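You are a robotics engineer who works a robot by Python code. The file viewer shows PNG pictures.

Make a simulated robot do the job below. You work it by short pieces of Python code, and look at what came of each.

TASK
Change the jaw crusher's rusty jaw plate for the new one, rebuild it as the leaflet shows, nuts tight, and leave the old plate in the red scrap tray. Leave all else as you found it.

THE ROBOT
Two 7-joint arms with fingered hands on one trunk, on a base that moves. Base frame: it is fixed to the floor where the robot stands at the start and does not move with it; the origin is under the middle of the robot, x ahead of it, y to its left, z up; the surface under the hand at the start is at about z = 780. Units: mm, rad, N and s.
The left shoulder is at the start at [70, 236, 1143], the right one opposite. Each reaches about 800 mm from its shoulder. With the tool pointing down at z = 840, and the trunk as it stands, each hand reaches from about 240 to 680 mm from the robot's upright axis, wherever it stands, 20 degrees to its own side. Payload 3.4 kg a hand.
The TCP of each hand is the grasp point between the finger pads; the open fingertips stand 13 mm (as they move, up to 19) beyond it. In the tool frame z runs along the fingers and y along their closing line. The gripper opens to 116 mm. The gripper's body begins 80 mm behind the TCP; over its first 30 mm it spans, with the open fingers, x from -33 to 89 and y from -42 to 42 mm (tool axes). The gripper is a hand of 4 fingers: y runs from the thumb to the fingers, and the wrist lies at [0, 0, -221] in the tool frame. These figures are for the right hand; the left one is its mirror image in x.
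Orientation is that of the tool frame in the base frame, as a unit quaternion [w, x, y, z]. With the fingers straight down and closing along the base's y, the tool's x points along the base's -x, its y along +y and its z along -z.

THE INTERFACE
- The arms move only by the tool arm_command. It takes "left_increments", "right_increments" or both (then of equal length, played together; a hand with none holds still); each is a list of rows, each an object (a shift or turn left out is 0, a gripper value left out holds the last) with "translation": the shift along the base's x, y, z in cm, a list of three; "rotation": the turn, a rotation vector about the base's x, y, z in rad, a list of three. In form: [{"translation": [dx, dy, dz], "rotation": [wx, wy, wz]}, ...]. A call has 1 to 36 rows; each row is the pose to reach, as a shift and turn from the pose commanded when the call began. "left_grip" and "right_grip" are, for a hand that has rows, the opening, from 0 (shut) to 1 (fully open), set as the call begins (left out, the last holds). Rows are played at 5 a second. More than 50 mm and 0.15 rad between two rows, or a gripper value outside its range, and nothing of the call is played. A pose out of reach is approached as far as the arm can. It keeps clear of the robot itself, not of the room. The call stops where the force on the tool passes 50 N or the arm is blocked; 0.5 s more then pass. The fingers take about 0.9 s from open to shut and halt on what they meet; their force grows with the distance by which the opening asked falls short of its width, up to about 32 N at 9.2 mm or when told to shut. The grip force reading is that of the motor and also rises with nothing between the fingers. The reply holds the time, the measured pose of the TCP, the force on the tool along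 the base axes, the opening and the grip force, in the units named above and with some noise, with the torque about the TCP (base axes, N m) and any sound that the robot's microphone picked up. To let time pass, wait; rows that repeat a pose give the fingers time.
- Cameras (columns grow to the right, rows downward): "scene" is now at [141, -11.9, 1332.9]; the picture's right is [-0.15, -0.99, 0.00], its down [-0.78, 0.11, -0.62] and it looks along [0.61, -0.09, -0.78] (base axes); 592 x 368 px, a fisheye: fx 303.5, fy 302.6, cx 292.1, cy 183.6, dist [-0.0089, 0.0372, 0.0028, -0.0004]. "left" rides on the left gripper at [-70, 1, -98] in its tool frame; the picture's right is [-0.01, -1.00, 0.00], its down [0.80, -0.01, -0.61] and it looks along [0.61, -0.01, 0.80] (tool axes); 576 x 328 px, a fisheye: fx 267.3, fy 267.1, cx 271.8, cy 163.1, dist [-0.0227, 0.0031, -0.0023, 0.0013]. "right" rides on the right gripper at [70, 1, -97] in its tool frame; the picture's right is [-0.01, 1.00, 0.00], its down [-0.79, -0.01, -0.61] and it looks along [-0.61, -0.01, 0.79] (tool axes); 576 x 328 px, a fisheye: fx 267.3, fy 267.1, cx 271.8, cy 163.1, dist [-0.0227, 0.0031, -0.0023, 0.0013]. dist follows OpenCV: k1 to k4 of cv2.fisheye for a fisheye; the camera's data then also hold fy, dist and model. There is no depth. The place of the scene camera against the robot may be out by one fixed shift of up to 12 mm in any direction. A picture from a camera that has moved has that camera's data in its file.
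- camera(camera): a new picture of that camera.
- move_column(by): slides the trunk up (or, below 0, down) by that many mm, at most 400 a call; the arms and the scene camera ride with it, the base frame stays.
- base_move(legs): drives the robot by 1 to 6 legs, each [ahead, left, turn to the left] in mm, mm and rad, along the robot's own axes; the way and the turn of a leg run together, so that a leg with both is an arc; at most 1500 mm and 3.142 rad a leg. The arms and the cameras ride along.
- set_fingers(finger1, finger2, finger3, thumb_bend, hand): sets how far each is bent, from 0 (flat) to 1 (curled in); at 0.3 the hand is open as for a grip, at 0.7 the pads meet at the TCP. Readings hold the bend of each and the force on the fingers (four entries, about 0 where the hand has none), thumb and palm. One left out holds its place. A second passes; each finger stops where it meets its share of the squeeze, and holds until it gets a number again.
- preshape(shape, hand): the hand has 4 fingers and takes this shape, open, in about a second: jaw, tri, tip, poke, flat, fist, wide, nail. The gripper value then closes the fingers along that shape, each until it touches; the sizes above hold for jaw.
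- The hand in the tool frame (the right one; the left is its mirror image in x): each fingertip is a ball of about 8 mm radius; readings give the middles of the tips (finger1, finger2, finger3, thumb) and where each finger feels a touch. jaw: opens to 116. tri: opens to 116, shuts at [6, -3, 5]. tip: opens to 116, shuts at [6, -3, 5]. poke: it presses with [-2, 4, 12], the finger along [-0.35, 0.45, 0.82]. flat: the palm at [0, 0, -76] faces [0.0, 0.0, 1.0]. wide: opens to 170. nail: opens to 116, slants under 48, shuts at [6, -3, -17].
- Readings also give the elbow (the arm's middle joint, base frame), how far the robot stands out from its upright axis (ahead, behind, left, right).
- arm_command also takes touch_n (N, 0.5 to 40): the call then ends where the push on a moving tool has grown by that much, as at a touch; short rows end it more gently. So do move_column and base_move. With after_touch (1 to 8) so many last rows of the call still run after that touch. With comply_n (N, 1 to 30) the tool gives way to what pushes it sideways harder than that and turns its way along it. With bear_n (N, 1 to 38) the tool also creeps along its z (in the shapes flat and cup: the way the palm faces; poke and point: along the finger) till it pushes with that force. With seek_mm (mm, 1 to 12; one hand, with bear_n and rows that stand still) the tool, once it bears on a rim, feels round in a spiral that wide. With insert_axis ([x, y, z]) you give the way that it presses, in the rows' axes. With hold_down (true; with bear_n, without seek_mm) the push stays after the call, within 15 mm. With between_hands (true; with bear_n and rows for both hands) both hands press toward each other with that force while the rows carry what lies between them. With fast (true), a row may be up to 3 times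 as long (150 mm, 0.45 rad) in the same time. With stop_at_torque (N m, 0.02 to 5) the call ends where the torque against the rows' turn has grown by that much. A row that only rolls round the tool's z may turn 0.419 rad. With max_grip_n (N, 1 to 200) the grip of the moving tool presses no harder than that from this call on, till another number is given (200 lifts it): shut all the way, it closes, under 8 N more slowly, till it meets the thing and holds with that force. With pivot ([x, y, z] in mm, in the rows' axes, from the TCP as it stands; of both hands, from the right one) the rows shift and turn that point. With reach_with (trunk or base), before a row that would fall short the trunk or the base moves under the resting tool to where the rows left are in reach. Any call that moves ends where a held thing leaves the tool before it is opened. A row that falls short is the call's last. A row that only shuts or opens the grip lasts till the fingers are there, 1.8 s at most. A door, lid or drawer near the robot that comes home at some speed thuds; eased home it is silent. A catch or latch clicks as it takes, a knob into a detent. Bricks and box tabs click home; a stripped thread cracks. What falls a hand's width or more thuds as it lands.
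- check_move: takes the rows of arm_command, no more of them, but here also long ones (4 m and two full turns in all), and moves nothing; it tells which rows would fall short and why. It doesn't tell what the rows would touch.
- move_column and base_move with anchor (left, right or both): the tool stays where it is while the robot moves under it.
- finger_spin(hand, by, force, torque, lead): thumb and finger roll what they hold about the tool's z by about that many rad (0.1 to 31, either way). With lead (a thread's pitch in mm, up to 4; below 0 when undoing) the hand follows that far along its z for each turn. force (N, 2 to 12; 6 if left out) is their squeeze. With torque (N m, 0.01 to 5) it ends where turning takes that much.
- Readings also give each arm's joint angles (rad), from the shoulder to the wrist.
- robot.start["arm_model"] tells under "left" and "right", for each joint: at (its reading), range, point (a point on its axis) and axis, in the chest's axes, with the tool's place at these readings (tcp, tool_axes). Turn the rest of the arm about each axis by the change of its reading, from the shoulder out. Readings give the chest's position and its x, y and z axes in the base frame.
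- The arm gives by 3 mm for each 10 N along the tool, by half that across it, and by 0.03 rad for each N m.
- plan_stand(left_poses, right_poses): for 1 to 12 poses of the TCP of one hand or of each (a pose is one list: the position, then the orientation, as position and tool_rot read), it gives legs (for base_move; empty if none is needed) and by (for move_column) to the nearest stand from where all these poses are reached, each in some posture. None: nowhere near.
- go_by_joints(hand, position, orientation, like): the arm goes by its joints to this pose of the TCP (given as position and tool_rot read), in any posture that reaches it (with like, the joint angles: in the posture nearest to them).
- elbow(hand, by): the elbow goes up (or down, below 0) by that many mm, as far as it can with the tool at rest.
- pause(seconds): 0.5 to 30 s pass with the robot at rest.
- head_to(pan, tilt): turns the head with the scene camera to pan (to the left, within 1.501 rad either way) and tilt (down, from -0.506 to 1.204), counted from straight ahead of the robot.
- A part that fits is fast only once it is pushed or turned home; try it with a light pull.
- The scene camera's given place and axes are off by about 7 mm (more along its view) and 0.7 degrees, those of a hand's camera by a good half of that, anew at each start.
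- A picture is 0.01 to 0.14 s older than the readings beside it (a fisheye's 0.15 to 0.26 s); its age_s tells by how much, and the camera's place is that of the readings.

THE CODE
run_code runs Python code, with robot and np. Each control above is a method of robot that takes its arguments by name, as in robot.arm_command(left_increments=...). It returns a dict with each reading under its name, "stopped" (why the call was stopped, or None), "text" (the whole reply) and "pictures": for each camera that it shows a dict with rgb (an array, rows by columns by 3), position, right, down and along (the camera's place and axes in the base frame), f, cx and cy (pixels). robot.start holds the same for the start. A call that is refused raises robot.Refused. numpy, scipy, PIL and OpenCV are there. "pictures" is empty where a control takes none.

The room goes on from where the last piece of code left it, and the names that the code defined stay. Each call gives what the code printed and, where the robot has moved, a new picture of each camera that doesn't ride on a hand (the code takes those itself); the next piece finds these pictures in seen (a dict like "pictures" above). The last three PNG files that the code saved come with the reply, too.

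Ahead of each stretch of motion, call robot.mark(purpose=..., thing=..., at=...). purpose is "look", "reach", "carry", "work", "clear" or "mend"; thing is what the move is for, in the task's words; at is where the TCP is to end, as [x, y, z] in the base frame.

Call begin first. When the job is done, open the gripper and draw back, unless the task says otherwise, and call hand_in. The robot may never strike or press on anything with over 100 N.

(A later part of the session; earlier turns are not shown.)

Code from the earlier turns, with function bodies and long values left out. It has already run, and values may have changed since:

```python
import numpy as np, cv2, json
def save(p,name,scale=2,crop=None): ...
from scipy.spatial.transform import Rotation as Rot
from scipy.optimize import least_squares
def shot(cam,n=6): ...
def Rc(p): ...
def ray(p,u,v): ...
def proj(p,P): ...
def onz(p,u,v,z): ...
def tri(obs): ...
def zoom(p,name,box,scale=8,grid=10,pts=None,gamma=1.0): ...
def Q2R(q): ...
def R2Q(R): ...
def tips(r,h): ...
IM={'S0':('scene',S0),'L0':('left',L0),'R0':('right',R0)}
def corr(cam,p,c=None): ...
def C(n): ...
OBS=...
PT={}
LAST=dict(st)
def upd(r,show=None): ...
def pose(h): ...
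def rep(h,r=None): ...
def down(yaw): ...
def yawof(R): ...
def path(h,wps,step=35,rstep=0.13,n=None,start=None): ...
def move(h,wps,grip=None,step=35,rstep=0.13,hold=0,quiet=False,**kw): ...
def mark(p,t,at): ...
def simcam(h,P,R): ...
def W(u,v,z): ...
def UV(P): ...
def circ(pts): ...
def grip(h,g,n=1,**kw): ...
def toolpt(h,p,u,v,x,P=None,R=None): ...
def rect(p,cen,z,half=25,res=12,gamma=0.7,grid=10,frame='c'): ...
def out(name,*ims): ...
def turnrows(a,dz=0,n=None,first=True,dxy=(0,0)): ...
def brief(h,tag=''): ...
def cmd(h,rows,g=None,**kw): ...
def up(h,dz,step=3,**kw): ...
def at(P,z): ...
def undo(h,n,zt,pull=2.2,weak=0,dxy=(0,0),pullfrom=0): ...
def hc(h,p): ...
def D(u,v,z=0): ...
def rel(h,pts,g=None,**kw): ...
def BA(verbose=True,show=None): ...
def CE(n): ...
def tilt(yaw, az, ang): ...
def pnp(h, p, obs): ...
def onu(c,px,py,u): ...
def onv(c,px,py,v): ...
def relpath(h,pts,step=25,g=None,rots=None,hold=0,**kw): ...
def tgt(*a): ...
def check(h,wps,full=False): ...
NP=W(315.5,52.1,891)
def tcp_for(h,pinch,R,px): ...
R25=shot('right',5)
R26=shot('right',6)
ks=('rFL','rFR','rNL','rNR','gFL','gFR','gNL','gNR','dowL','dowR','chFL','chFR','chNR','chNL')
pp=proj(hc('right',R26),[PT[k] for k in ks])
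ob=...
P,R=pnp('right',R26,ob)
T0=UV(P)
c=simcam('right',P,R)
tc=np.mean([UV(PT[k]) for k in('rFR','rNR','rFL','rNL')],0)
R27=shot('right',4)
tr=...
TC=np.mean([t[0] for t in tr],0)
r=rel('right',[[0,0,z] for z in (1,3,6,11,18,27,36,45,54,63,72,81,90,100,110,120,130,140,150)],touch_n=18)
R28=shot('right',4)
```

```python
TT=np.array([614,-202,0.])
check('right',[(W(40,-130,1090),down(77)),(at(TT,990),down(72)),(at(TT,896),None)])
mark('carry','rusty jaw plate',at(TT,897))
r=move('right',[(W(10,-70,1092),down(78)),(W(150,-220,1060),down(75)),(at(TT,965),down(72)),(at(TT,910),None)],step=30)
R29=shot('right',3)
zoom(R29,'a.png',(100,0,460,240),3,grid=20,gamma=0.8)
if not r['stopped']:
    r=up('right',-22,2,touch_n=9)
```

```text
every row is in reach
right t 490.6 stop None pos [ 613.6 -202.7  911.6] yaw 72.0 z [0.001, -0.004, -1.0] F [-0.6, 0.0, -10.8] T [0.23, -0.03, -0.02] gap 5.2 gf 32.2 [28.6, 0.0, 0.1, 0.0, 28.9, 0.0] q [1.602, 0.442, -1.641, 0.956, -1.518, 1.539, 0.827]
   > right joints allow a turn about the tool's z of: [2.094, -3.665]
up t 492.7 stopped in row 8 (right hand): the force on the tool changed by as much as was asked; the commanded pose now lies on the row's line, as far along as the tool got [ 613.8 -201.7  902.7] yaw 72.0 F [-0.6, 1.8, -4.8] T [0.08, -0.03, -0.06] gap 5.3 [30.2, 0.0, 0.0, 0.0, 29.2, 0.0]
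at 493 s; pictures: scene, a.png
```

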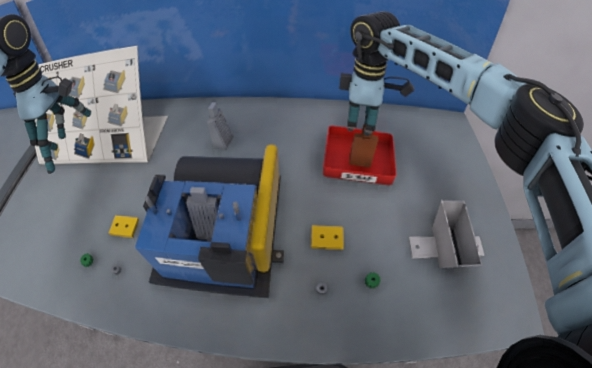

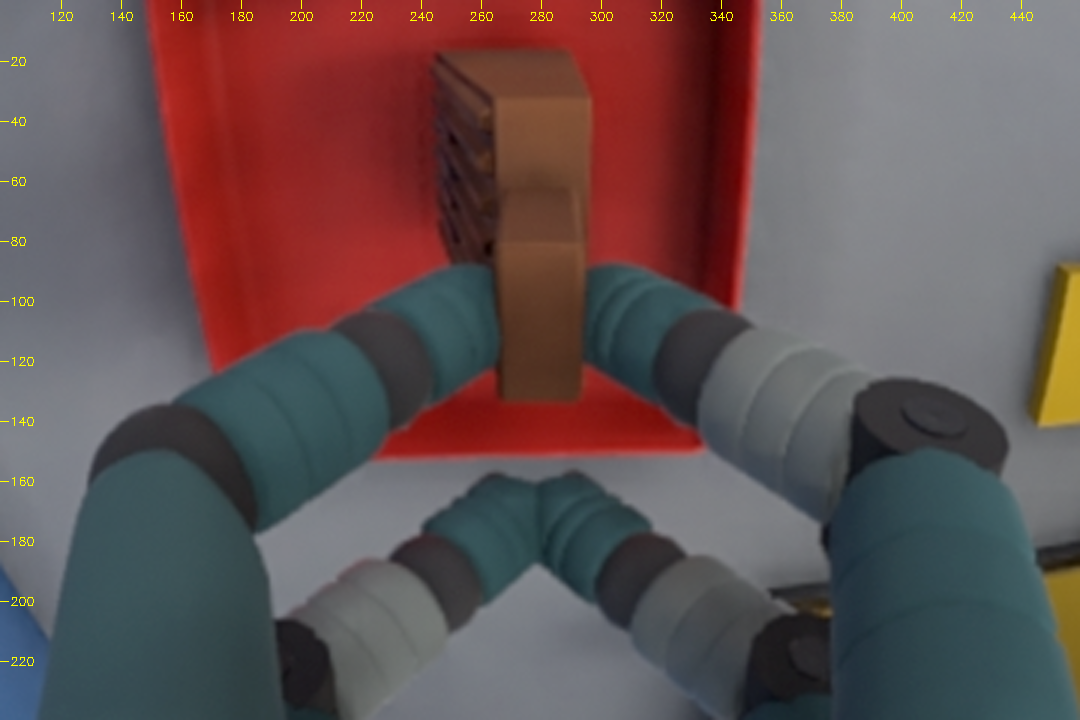

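```python
r=rel('right',[[0,0,-1.8]])
mark('clear','rusty jaw plate',W(0,-280,1000))
r=rel('right',[[0,0,0],[0,0,10],[0,0,35]],0.2)
r=move('right',[(np.array([520,-190,985]),down(76)),(W(-20,-270,1000),down(79))])
for ang in(33,36,39,42):
    Ra=tilt(-203,-23,ang)
    a=tcp_for('left',NP,Ra,-19)
    print(ang,'pick',a);check('left',[(W(170,170,1020),tilt(-160,-30,ang/2)),(a+[-30,10,40],Ra),(a,None),(a+[-5,2,25],None)])
S30=shot('scene',8);IM['S30']=('scene',S30)
zoom(S30,'a.png',(130,165,270,290),8,grid=10,gamma=0.6)
```

```text
t 493.1 None [ 613.7 -201.7  902.6] yaw 72.0 F [-0.9, 1.1, -5.4] T [0.11, -0.03, -0.02] gap 5.3 [30.4, 0.1, 0.1, 0.0, 29.4, 0.1]
 t 495.9 None [ 613.  -202.   934.9] yaw 72.0 F [0.1, 0.1, -0.6] T [0.0, -0.01, -0.01] gap 25.1 [0.1, 0.0, 0.0, 0.1, 0.0, 0.0]
right t 498.4 stop None pos [ 344.7 -132.  1001.3] yaw 78.6 z [0.005, -0.003, -1.0] F [0.1, 0.7, 0.0] T [-0.02, 0.02, 0.0] gap 24.8 gf 0.2 [0.1, 0.0, 0.0, 0.0, 0.1, 0.1] q [1.805, 0.862, -1.494, 2.253, -1.3, 1.672, 1.609]
   > right joints allow a turn about the tool's z of: [1.396, -4.538]
33 pick [748.6 114.8 904.3]
   every row is in reach
36 pick [747.9 115.  905. ]
   every row is in reach
39 pick [747.2 115.3 905.7]
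   every row is in reach
42 pick [746.5 115.6 906.3]
   every row is in reach
at 498 s; pictures: scene, a.png
```

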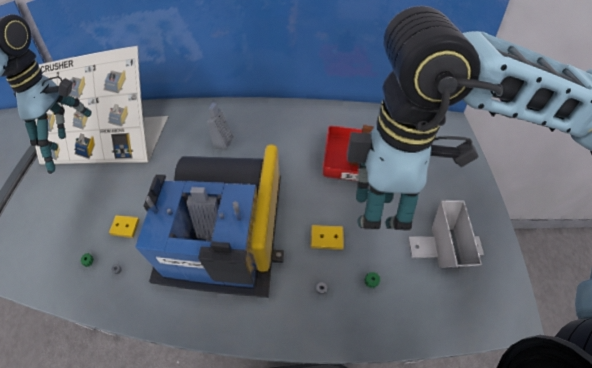

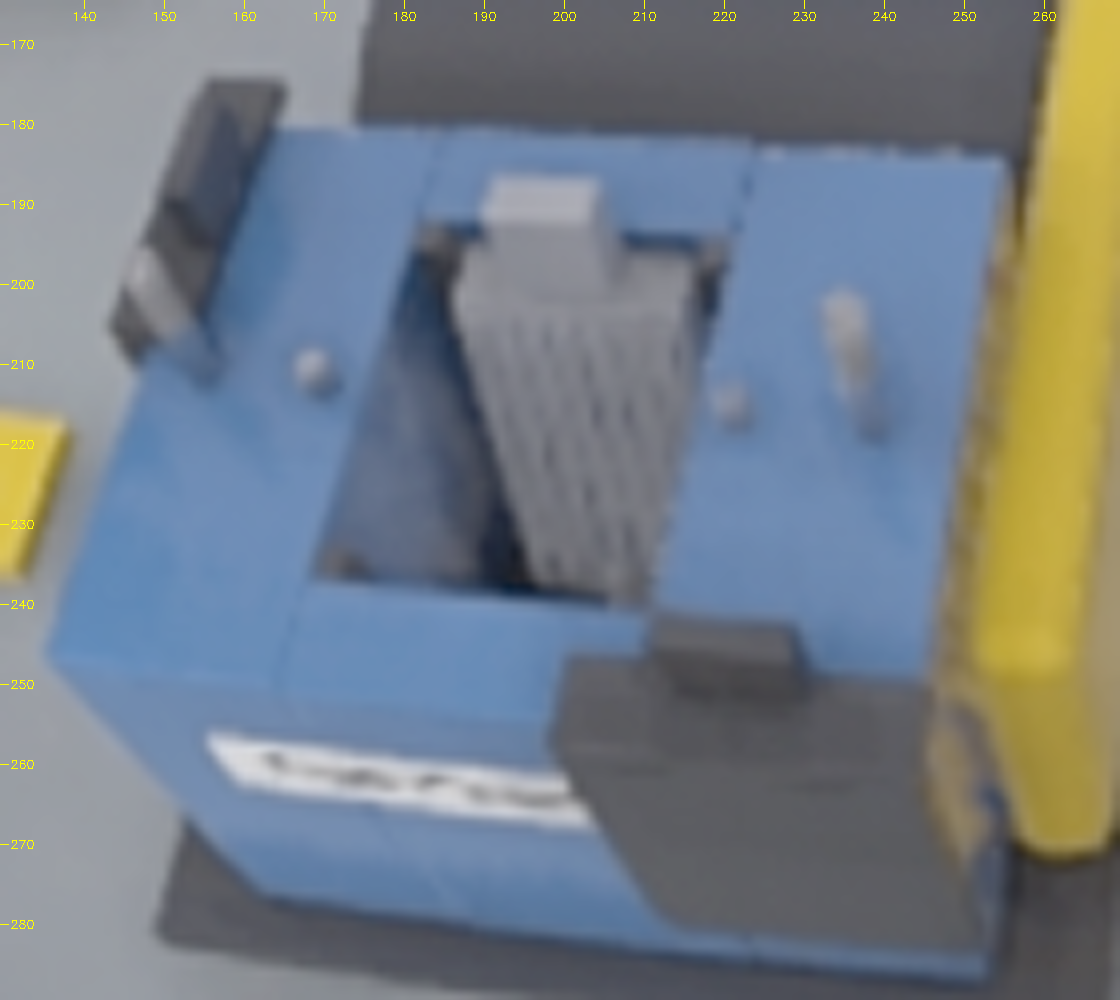

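```python
ANG=35;Ra=tilt(-203,-23,ANG);a=tcp_for('left',NP,Ra,-19)
mark('reach','new jaw plate',a)
r=move('left',[(W(185,175,1015),tilt(-155,-30,16)),(a-Ra[:,2]*45,Ra)],grip=0.17,max_grip_n=200);print(r['left_fingertips'])
L40=shot('left',6);IM['L40']=('left',L40);S40=shot('scene',6);IM['S40']=('scene',S40)
ks=('tabFL','tabNL','tabNR','shNL','footNL')
pp=proj(hc('left',L40),[PT[k] for k in ks]);print(dict(zip(ks,pp.round(1).tolist())))
zoom(L40,'a.png',(190,0,370,200),6,grid=10,gamma=0.9,pts=pp)
```

```text
left t 502.2 stop None pos [724.2 124.  940.3] yaw 156.9 z [0.525, -0.224, -0.821] F [-0.4, -0.4, 0.2] T [0.04, -0.01, 0.05] gap 19.8 gf 0.0 [0.1, 0.0, 0.1, 0.0, 0.0, 0.0] q [1.518, 0.389, -1.51, 0.962, 1.389, -0.976, -1.367]
   > left joints allow a turn about the tool's z of: [1.571, -4.363]
[[-18.4, 18.4, 4.9], [18.7, 17.7, 4.3], [19.2, -17.7, 4.6], [-18.7, -17.7, 5.4]]
{'tabFL': [286.2, 107.4], 'tabNL': [287.0, 85.1], 'tabNR': [267.6, 85.8], 'shNL': [291.2, 27.6], 'footNL': [288.3, -43.2]}
at 502 s; pictures: scene, a.png
```

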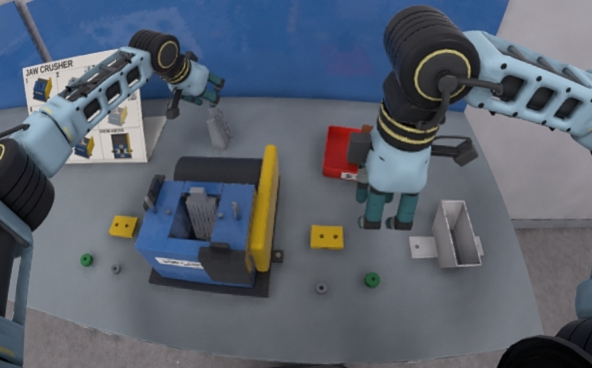

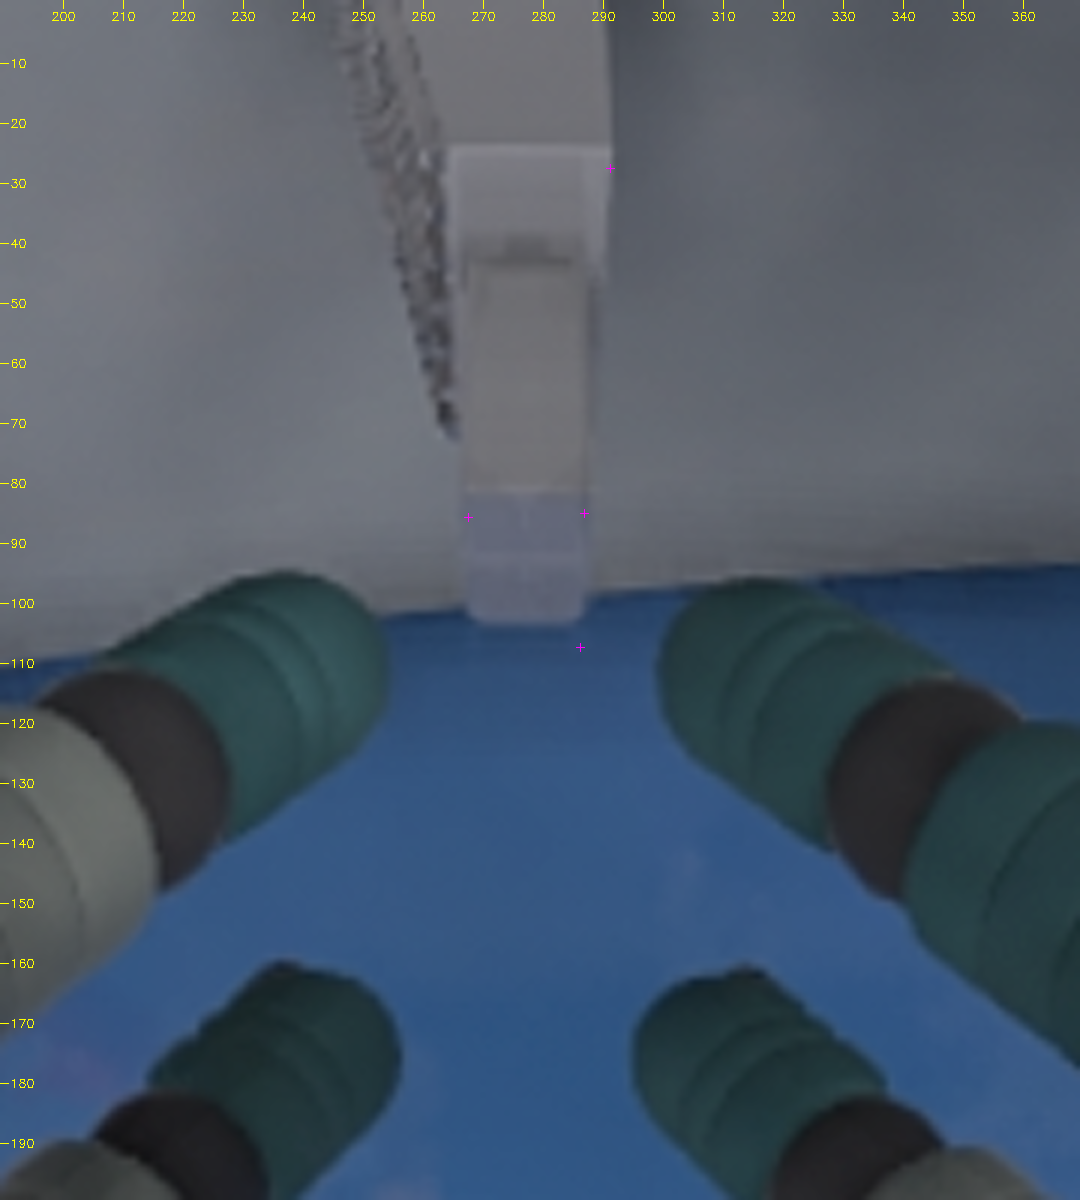

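```python
ob=[('tabFL',286.5,103.5),('tabNL',287.2,81.3),('tabNR',266.7,81.5),('shNL',291.5,23.7)]
for k,u,v in ob: OBS[k].append(('L40',u,v))
OBS['tabFR']=[('L40',267.3,103.5),('L2',4.3,79.5),('S1',216,104.3)];ob.append(('tabFR',267.3,103.5))
for k,uv in[('tabFL',(48.5,187)),]: pass
BA(show=['tabFL','tabNL','tabNR','tabFR','shNL','footNL'])
P,R=pnp('left',L40,ob)
tc=np.mean([PT[k] for k in('tabFL','tabNL','tabNR','tabFR')],0);print(tc,P,pose('left')[0])
a=tcp_for('left',tc-[0,0,11],R,-19);d=a-P;print(d,R.T@d)
```

```text
scene [-17.6   0.9   0.2] [-0.1 -0.6 -0.6]
left [-2.1  0.1 -5.2] [-0.4  0.1 -0. ]
right [-3.6  2.9  1.1] [-0.3  0.1 -0. ]
[('R26', 'rNL', array([-0.9, -2.1]))]
tabFL [327.9  55.9 901.5]
tabNL [305.2  59.7 900.9]
tabNR [304.5  48.8 900.2]
tabFR [325.   44.6 902.1]
shNL [291.3  65.1 870.7]
footNL [291.7  66.5 782.2]
res [-0.1  0.1 -0.1 -0.1  0.1  0.   0.  -0.  -0.   0.2] d [ 1.5 -0.1  2.9] [-0.  -0.1 -0. ]
[735.8 120.3 901.2] [725.7 123.9 943.2] [724.2 124.  940.3]
[ 22.7  -8.9 -39.3] [-2.5 -0.7 46.1]
at 502 s; pictures: none, as the robot has not moved
```

```python
r=rel('left',[d*f for f in (0.25,0.5,0.7,0.85,1.0)],touch_n=3)
if not r['stopped']:
    r=rel('left',[[0,0,0]]*2,0,max_grip_n=200);print(r['left_fingertips'],r.get('left_touch'))
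L41=shot('left',4);IM['L41']=('left',L41)
zoom(L41,'a.png',(190,0,370,200),6,grid=10,gamma=0.9)
```

```text
t 505.2 None [746.1 115.8 901.8] yaw 157.0 F [-0.4, -0.3, -0.4] T [-0.05, 0.01, -0.02] gap 19.8 [0.1, 0.1, 0.1, 0.0, 0.0, 0.0]
 t 507.2 None [746.1 115.8 900.9] yaw 157.1 F [0.9, -1.5, -0.7] T [-0.04, -0.06, 0.05] gap 6.8 [30.1, 0.0, 0.0, 0.0, 29.4, 0.1]
[[-19.6, 10.3, 3.3], [19.2, 4.5, 2.9], [18.7, -3.5, 3.0], [-19.4, -9.5, 3.1]] [[-19.3, 7.2, 4.0], None, None, [-18.9, -4.9, 3.1]]
at 507 s; pictures: scene, a.png
```

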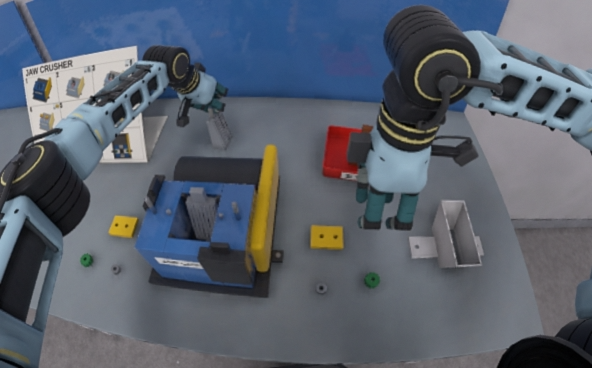

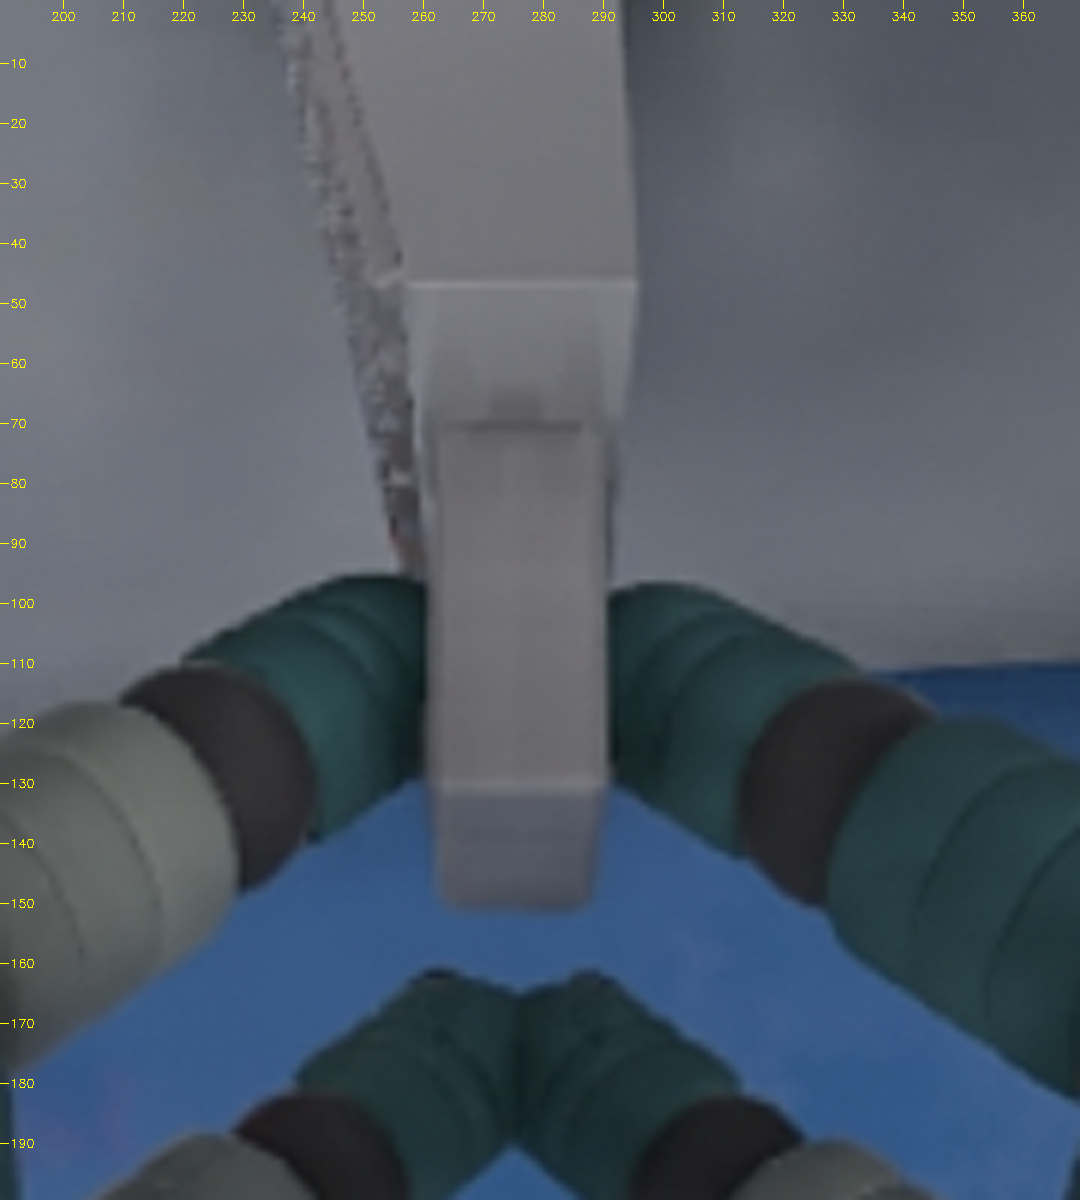

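```python
PM={'tNr':(-11.7,5.6,0),'tNb':(-11.7,-5.6,0),'tFr':(11.7,5.6,0),'tFb':(11.7,-5.6,0),'fNr':(-11.7,5.6,-29.5),'fNb':(-11.7,-5.6,-29.5),'sNr':(-26.7,7.2,-29.5),'sNb':(-26.7,-7.2,-29.5),'bNb':(-26.7,-7.2,-119.5),'bNr':(-26.7,27,-119.5),'bFb':(26.7,-7.2,-119.5),'bFr':(26.7,27,-119.5)}
def fitobj(h,M,obs,R0t,p0):
    # pose of a held thing in the tool frame
    c=simcam(h,np.zeros(3),np.eye(3))
    def f(x):
        R=Rot.from_rotvec(x[3:]).as_matrix()@R0t
        return np.r_[np.concatenate([(proj(c,p0+x[:3]+R@np.array(M[k]))-[u,v])/0.5 for k,u,v in obs]),x[:3]/5,x[3:]/np.array([.05,.5,.03])]
    s=least_squares(f,np.zeros(6));print('fit res',np.abs(s.fun[:-6]*0.5).max().round(2))
    return p0+s.x[:3],Rot.from_rotvec(s.x[3:]).as_matrix()@R0t
R0t=np.array([[1.,0,0],[0,1,0],[0,0,-1]])  # plate a,b,z in tool axes (mirror)
def platefit(obs,lean):
    p,Rt=fitobj('left',PM,obs,Rot.from_euler('y',lean,degrees=True).as_matrix()@R0t,np.array([-19,0,-7.]))
    P,R=pose('left');Rw=R@Rt
    print('top centre in tool',p,'pinch in plate',Rt.T@(np.array([-19.3,0.4,3.3])-p),'up in world',(Rw[:,2]*57.3).round(1),'lean',np.degrees(np.arctan2(-Rt[0,2],-Rt[2,2])).round(1))
    return p,Rt
p,Rt=platefit([('tNr',261,130.7),('tNb',291,130.7),('tFr',263,151),('tFb',288.7,151),('fNr',262.5,70.5),('fNb',290,70.5),('sNr',257,47),('sNb',295.7,47)],-35)
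P0,R0_=pose('left');PIN=P0+R0_@np.array([-19,0,3.5])
def pw(pin,yaw,ang):
    R=tilt(yaw,yaw+180,ang);return (tcp_for('left',np.array(pin,float),R,-19),R)
mark('carry','new jaw plate',W(-36,19.5,937))
r=move('left',[pw(PIN+[0,0,12],-203,35),pw(PIN+[-10,4,40],-203,33),pw(PIN+[-45,18,70],-203,20)],step=12,rstep=0.05)
L42=shot('left',4);IM['L42']=('left',L42);S42=shot('scene',4)
zoom(L42,'a.png',(190,0,370,200),6,grid=10,gamma=0.9)
zoom(S42,'b.png',(150,60,260,170),8,grid=10,gamma=0.9)
```

```text
fit res 0.87
top centre in tool [-12.2   0.5  -6.2] pinch in plate [ -0.4  -0.  -11.9] up in world [ 0.  -0.2 57.3] lean -35.0
left t 509.9 stop None pos [705.9 134.1 970. ] yaw 156.7 z [0.317, -0.141, -0.938] F [-0.3, 0.5, -11.1] T [-0.08, -0.29, -0.02] gap 6.9 gf 32.3 [29.9, 0.0, 0.1, 0.1, 29.3, 0.1] q [1.606, 0.202, -1.442, 0.63, 1.477, -1.319, -1.552]
   > left joints allow a turn about the tool's z of: [1.396, -4.538]
at 510 s; pictures: scene, a.png, b.png
```

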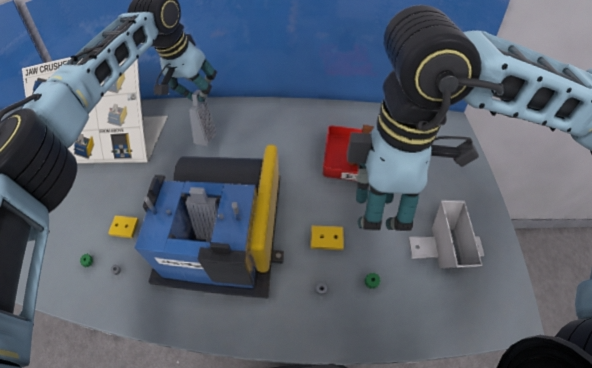

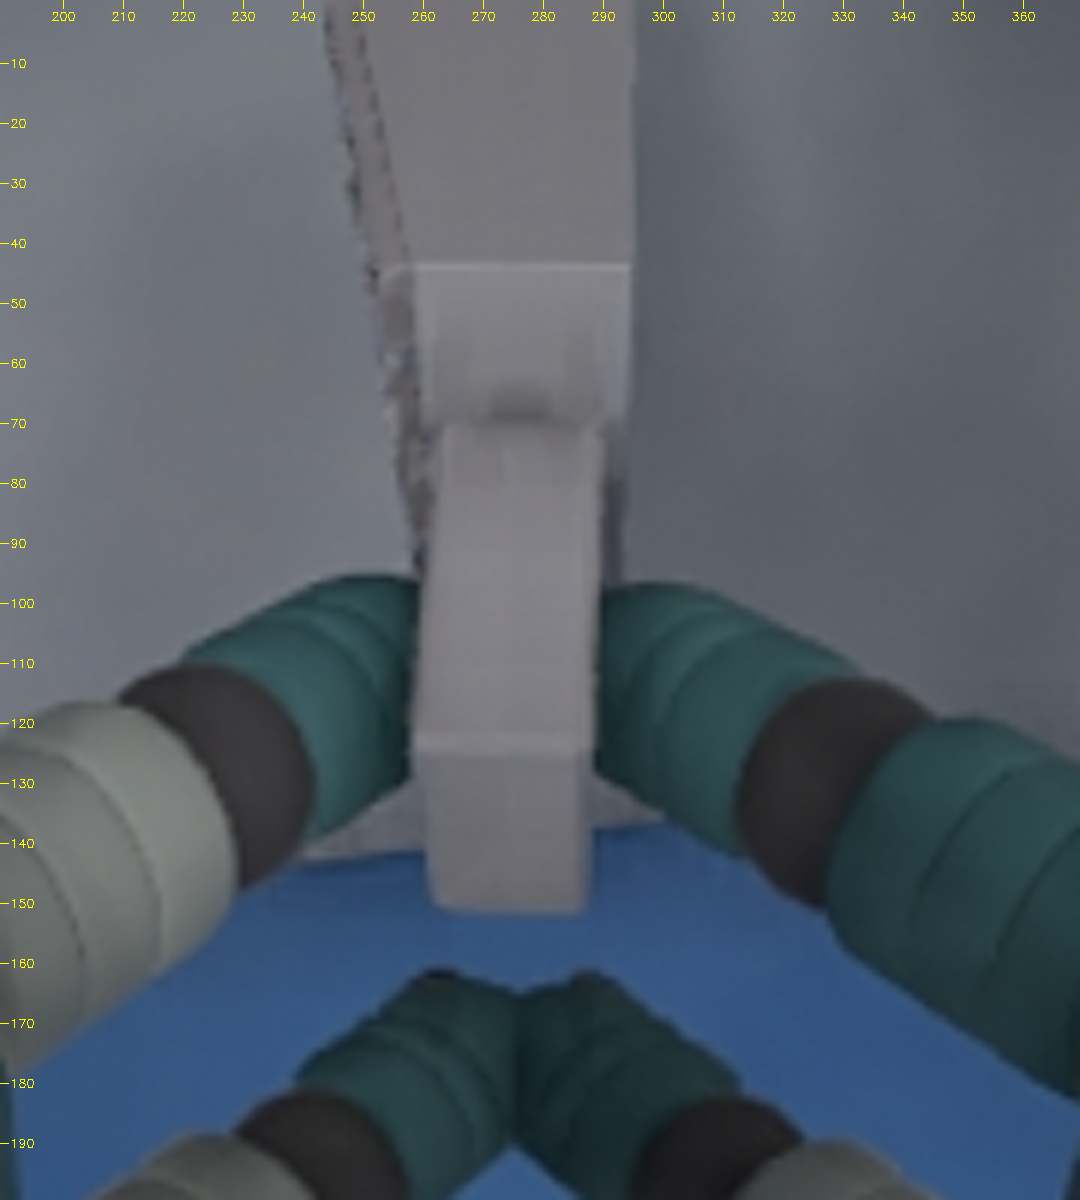

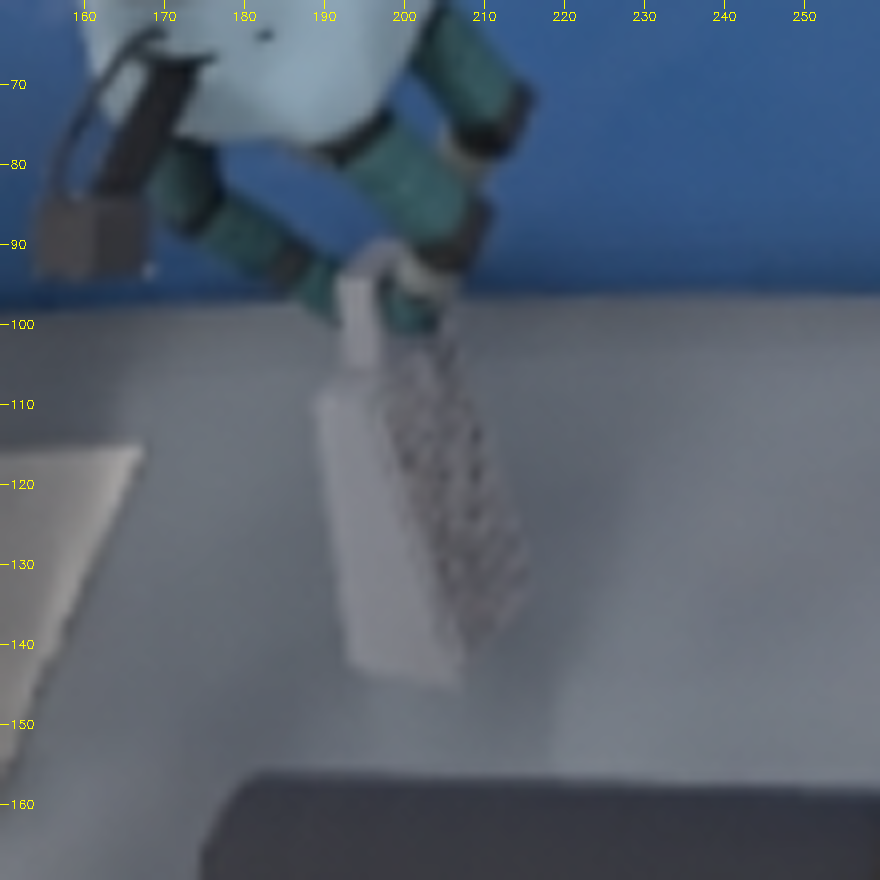

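```python
p,Rt=platefit([('tNr',258.3,124.7),('tNb',288.3,125.3),('tFr',261.3,151),('tFb',287,151.5),('fNr',263.5,70),('fNb',289.5,70),('sNr',259,43.8),('sNb',294.7,43.5)],-25)
P,R=pose('left')
pts=np.array([P+R@(p+Rt@np.array(PM[k])) for k in PM]);print({k:UV(q).round(0).tolist() for k,q in zip(PM,pts)})
zoom(S42,'b.png',(170,80,240,160),12,grid=10,gamma=0.9,pts=proj(corr('scene',S42),pts))
```

```text
fit res 1.23
top centre in tool [-13.8   1.4  -6.7] pinch in plate [ -0.   -0.5 -11.4] up in world [ 6.8 -5.4 56.6] lean -28.7
{'tNr': [256.0, 59.0, 973.0], 'tNb': [258.0, 70.0, 973.0], 'tFr': [279.0, 54.0, 970.0], 'tFb': [281.0, 65.0, 970.0], 'fNr': [252.0, 61.0, 944.0], 'fNb': [254.0, 72.0, 944.0], 'sNr': [237.0, 62.0, 946.0], 'sNb': [240.0, 76.0, 947.0], 'bNb': [228.0, 82.0, 858.0], 'bNr': [221.0, 49.0, 856.0], 'bFb': [280.0, 73.0, 850.0], 'bFr': [273.0, 39.0, 848.0]}
at 510 s; pictures: b.png
```

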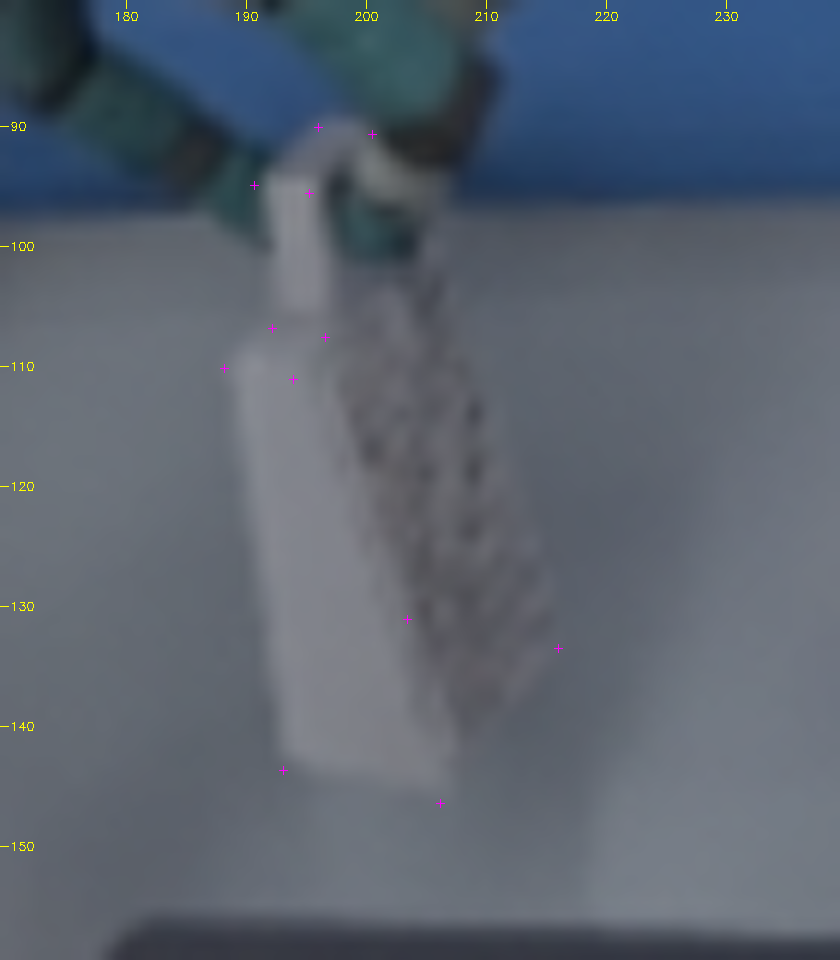

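```python
wps=[pw([668,149,1012],-203,13),pw([622,158,1062],-195,5),pw([540,158,1088],-165,0),pw([445,143,1090],-125,0),pw(W(-28,0.5,1084),-101,0)]
check('left',wps)
r=move('left',wps,step=22,rstep=0.085,hold=2)
L43=shot('left',5);IM['L43']=('left',L43);S43=shot('scene',4)
zoom(L43,'a.png',(180,0,380,200),6,grid=10,gamma=0.8)
```

```text
every row is in reach
left t 516.8 stop None pos [ 390.4  151.7 1086.1] yaw -101.0 z [-0.003, -0.003, -1.0] F [-0.6, -1.0, -10.3] T [0.31, -0.05, 0.01] gap 6.7 gf 32.5 [29.3, 0.0, 0.1, 0.1, 28.4, 0.1] q [2.068, 0.817, -1.569, 1.957, 2.032, -1.773, 0.997]
   > left joints allow a turn about the tool's z of: [4.014, -2.094]
at 517 s; pictures: scene, a.png
```

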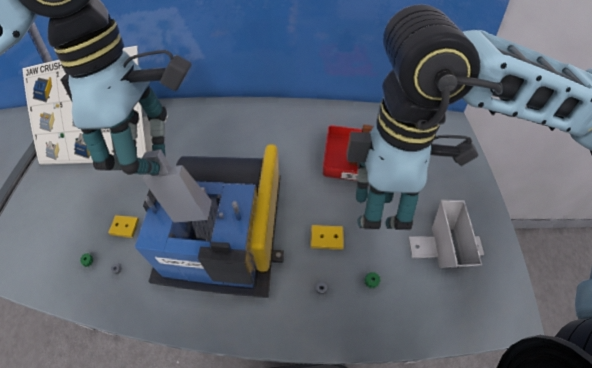

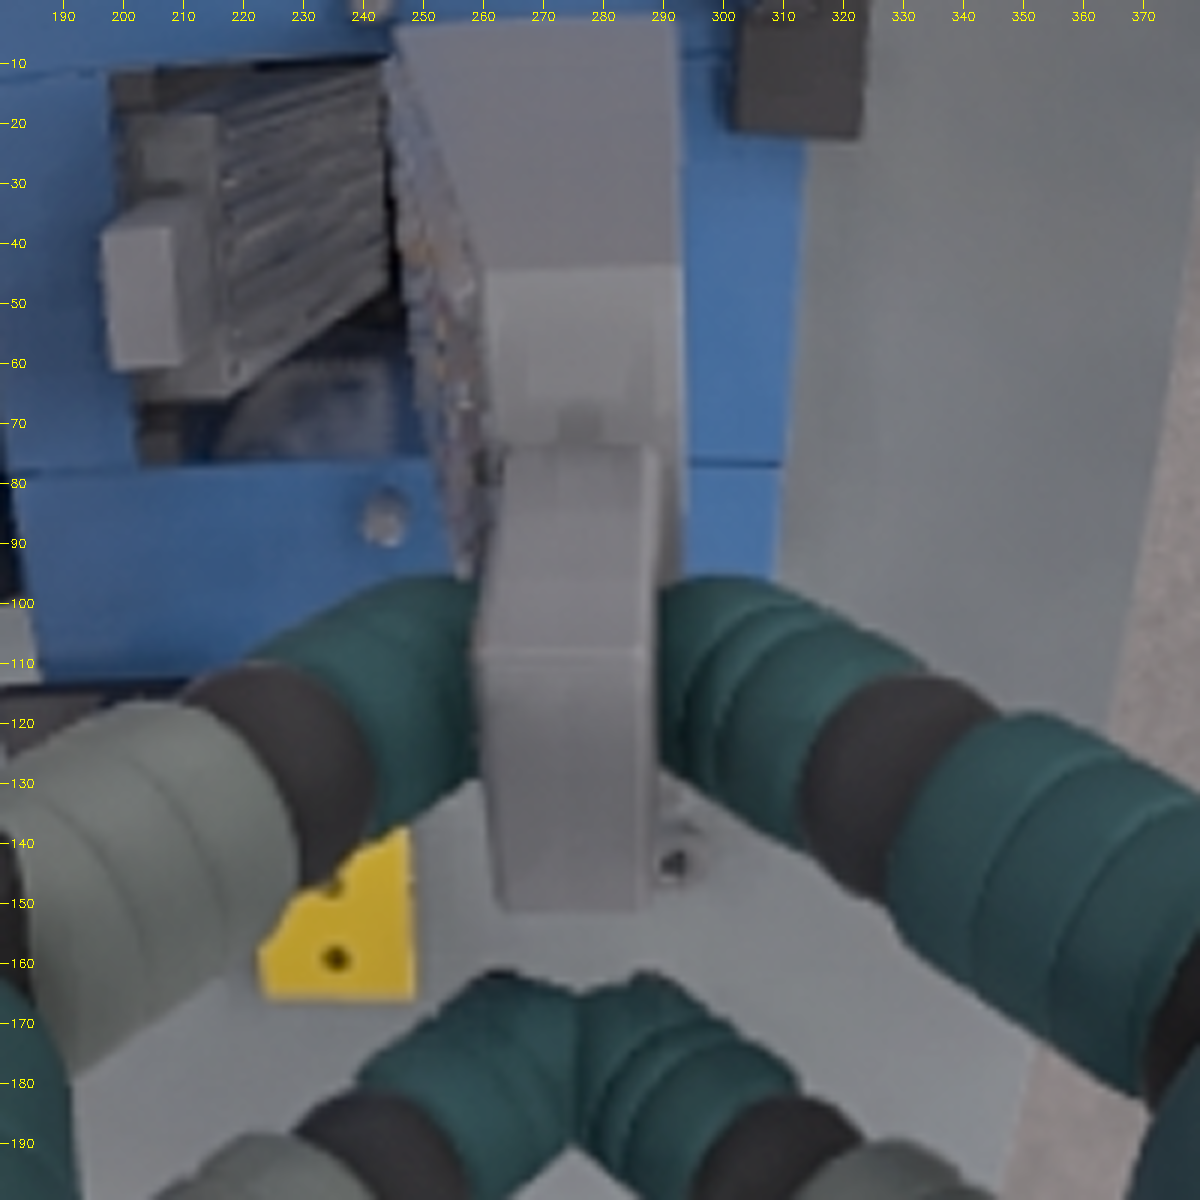

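```python
p,Rt=platefit([('tNr',258.3,108.3),('tNb',288.3,108.3),('tFr',262.7,151.3),('tFb',287.3,151.3),('fNr',263.5,74.3),('fNb',288.7,74),('sNr',260.5,44.3),('sNb',293,43.3),('bNb',292,2.3),('bNr',245.3,4.3)],-8)
ob=[('gFR',196.3,38.3),('gNR',208,36.7),('gFL',198.3,61),('gNL',209.7,60.5),('chFR',197.5,11.7),('chFL',202.7,77),('dowL',243.3,87)]
P,R=pnp('left',L43,ob);print(UV(P),yawof(R))
def showplate(P,R):
    pts=np.array([P+R@(p+Rt@np.array(PM[k])) for k in PM]);print({k:UV(q).round(1).tolist() for k,q in zip(PM,pts)});return pts
pts=showplate(P,R)
zoom(S43,'b.png',(130,130,250,260),8,grid=10,gamma=0.9,pts=proj(corr('scene',S43),np.r_[pts,[PT[k] for k in('gFR','gFL','nutR','dowR')]]))
```

```text
fit res 1.51
top centre in tool [-17.7   1.3  -6.6] pinch in plate [  0.   -0.3 -10.1] up in world [ 5.3  8.7 56.4] lean -9.4
res [ 0.3 -0.6  0.1  0.2  0.1  0.2 -0.2 -0.  -0.2 -0.2 -0.2  0.2  0.2  0.4] d [-0.6  2.   1.8] [ 0.2 -0.  -0. ]
[ -30.4   18.9 1087.9] -100.99619692841722
{'tNr': [-23.0, -10.1, 1096.0], 'tNb': [-34.1, -10.5, 1096.8], 'tFr': [-24.0, 13.0, 1092.2], 'tFb': [-35.2, 12.6, 1093.0], 'fNr': [-24.8, -14.9, 1066.9], 'fNb': [-36.0, -15.3, 1067.7], 'sNr': [-22.5, -29.6, 1069.2], 'sNb': [-36.9, -30.1, 1070.2], 'bNb': [-42.5, -44.8, 981.6], 'bNr': [-8.4, -43.6, 979.3], 'bFb': [-44.9, 7.8, 973.0], 'bFr': [-10.8, 9.0, 970.7]}
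at 517 s; pictures: b.png
```

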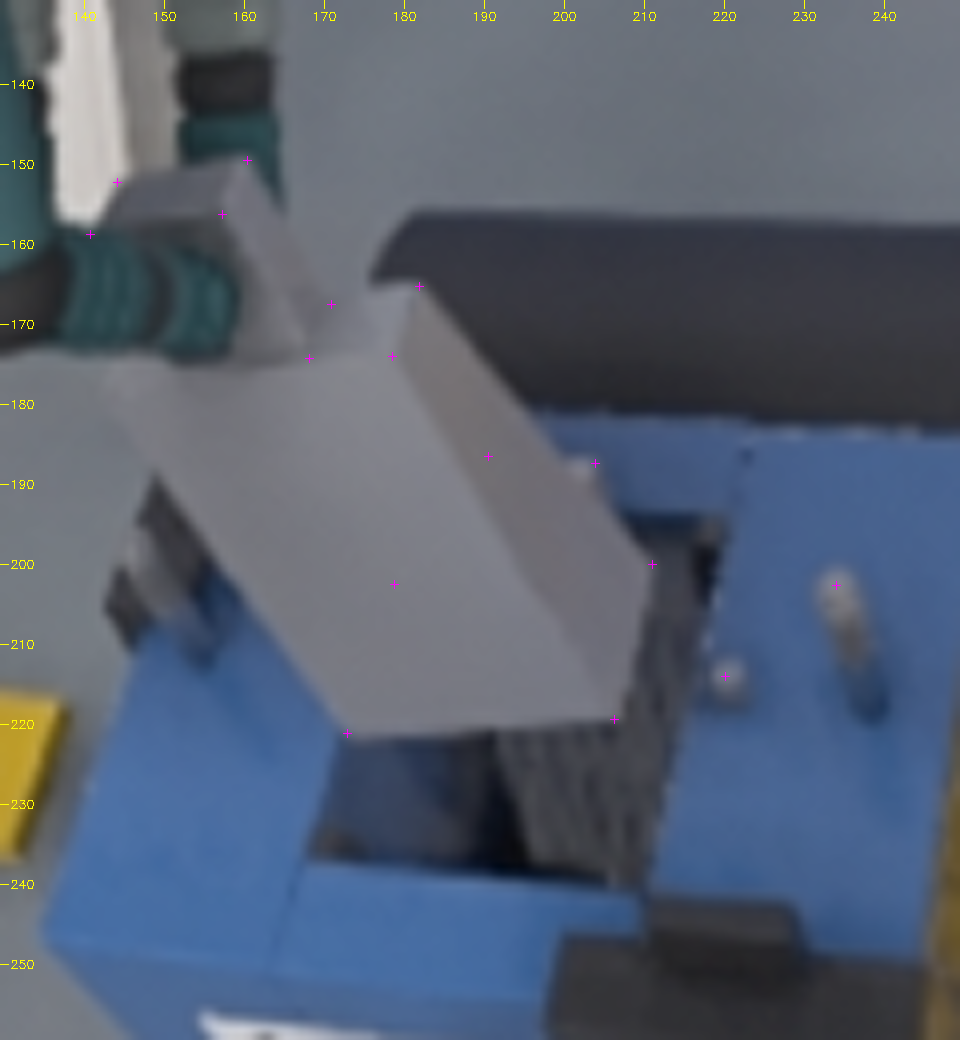

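```python
def place(h,P,R,p,Rt,Rw,ptM,target):
    # relative move that brings the thing's point ptM to target with axes Rw
    Rn=Rw@Rt.T; Pn=target-Rn@(p+Rt@np.array(ptM))
    return Pn-P,Rot.from_matrix(Rn@R.T).as_rotvec()
def relmove(h,dP,rv,step=12,rstep=0.05,rotfirst=0.7,hold=0,g=None,**kw):
    n=int(max(np.ceil(np.linalg.norm(dP)/step),np.ceil(np.linalg.norm(rv)/rstep/rotfirst),2))
    rows=[]
    for i in range(1,n+1):
        f=i/n;f2=min(1,f/rotfirst)
        rows.append({'translation':[dP[0]*f2/10,dP[1]*f2/10,dP[2]*f/10],'rotation':(rv*f2).tolist()})
    r=cmd(h,rows+[rows[-1]]*hold,g,**kw);brief(h);return r
RWp=np.array([D(0,1),D(1,0),[0,0,1.]]).T
dP,rv=place('left',P,R,p,Rt,RWp,(0,-7.2,-119.5),W(-40,0.4,934));print(dP,np.degrees(rv))
r=relmove('left',dP,rv,step=8,hold=2)
L44=shot('left',5);IM['L44']=('left',L44);S44=shot('scene',4)
zoom(L44,'a.png',(180,0,380,200),6,grid=10,gamma=0.8)
zoom(S44,'b.png',(130,150,250,270),8,grid=10,gamma=0.9)
```

```text
[ -2.6   0.5 -38.1] [ 8.4 -5.5 -2.3]
 t 518.5 None [ 389.   150.6 1047.7] yaw -103.6 F [-0.1, -0.3, -11.6] T [0.25, 0.0, -0.02] gap 6.4 [27.6, 0.1, 0.0, 0.0, 27.5, 0.0]
at 519 s; pictures: scene, a.png, b.png
```

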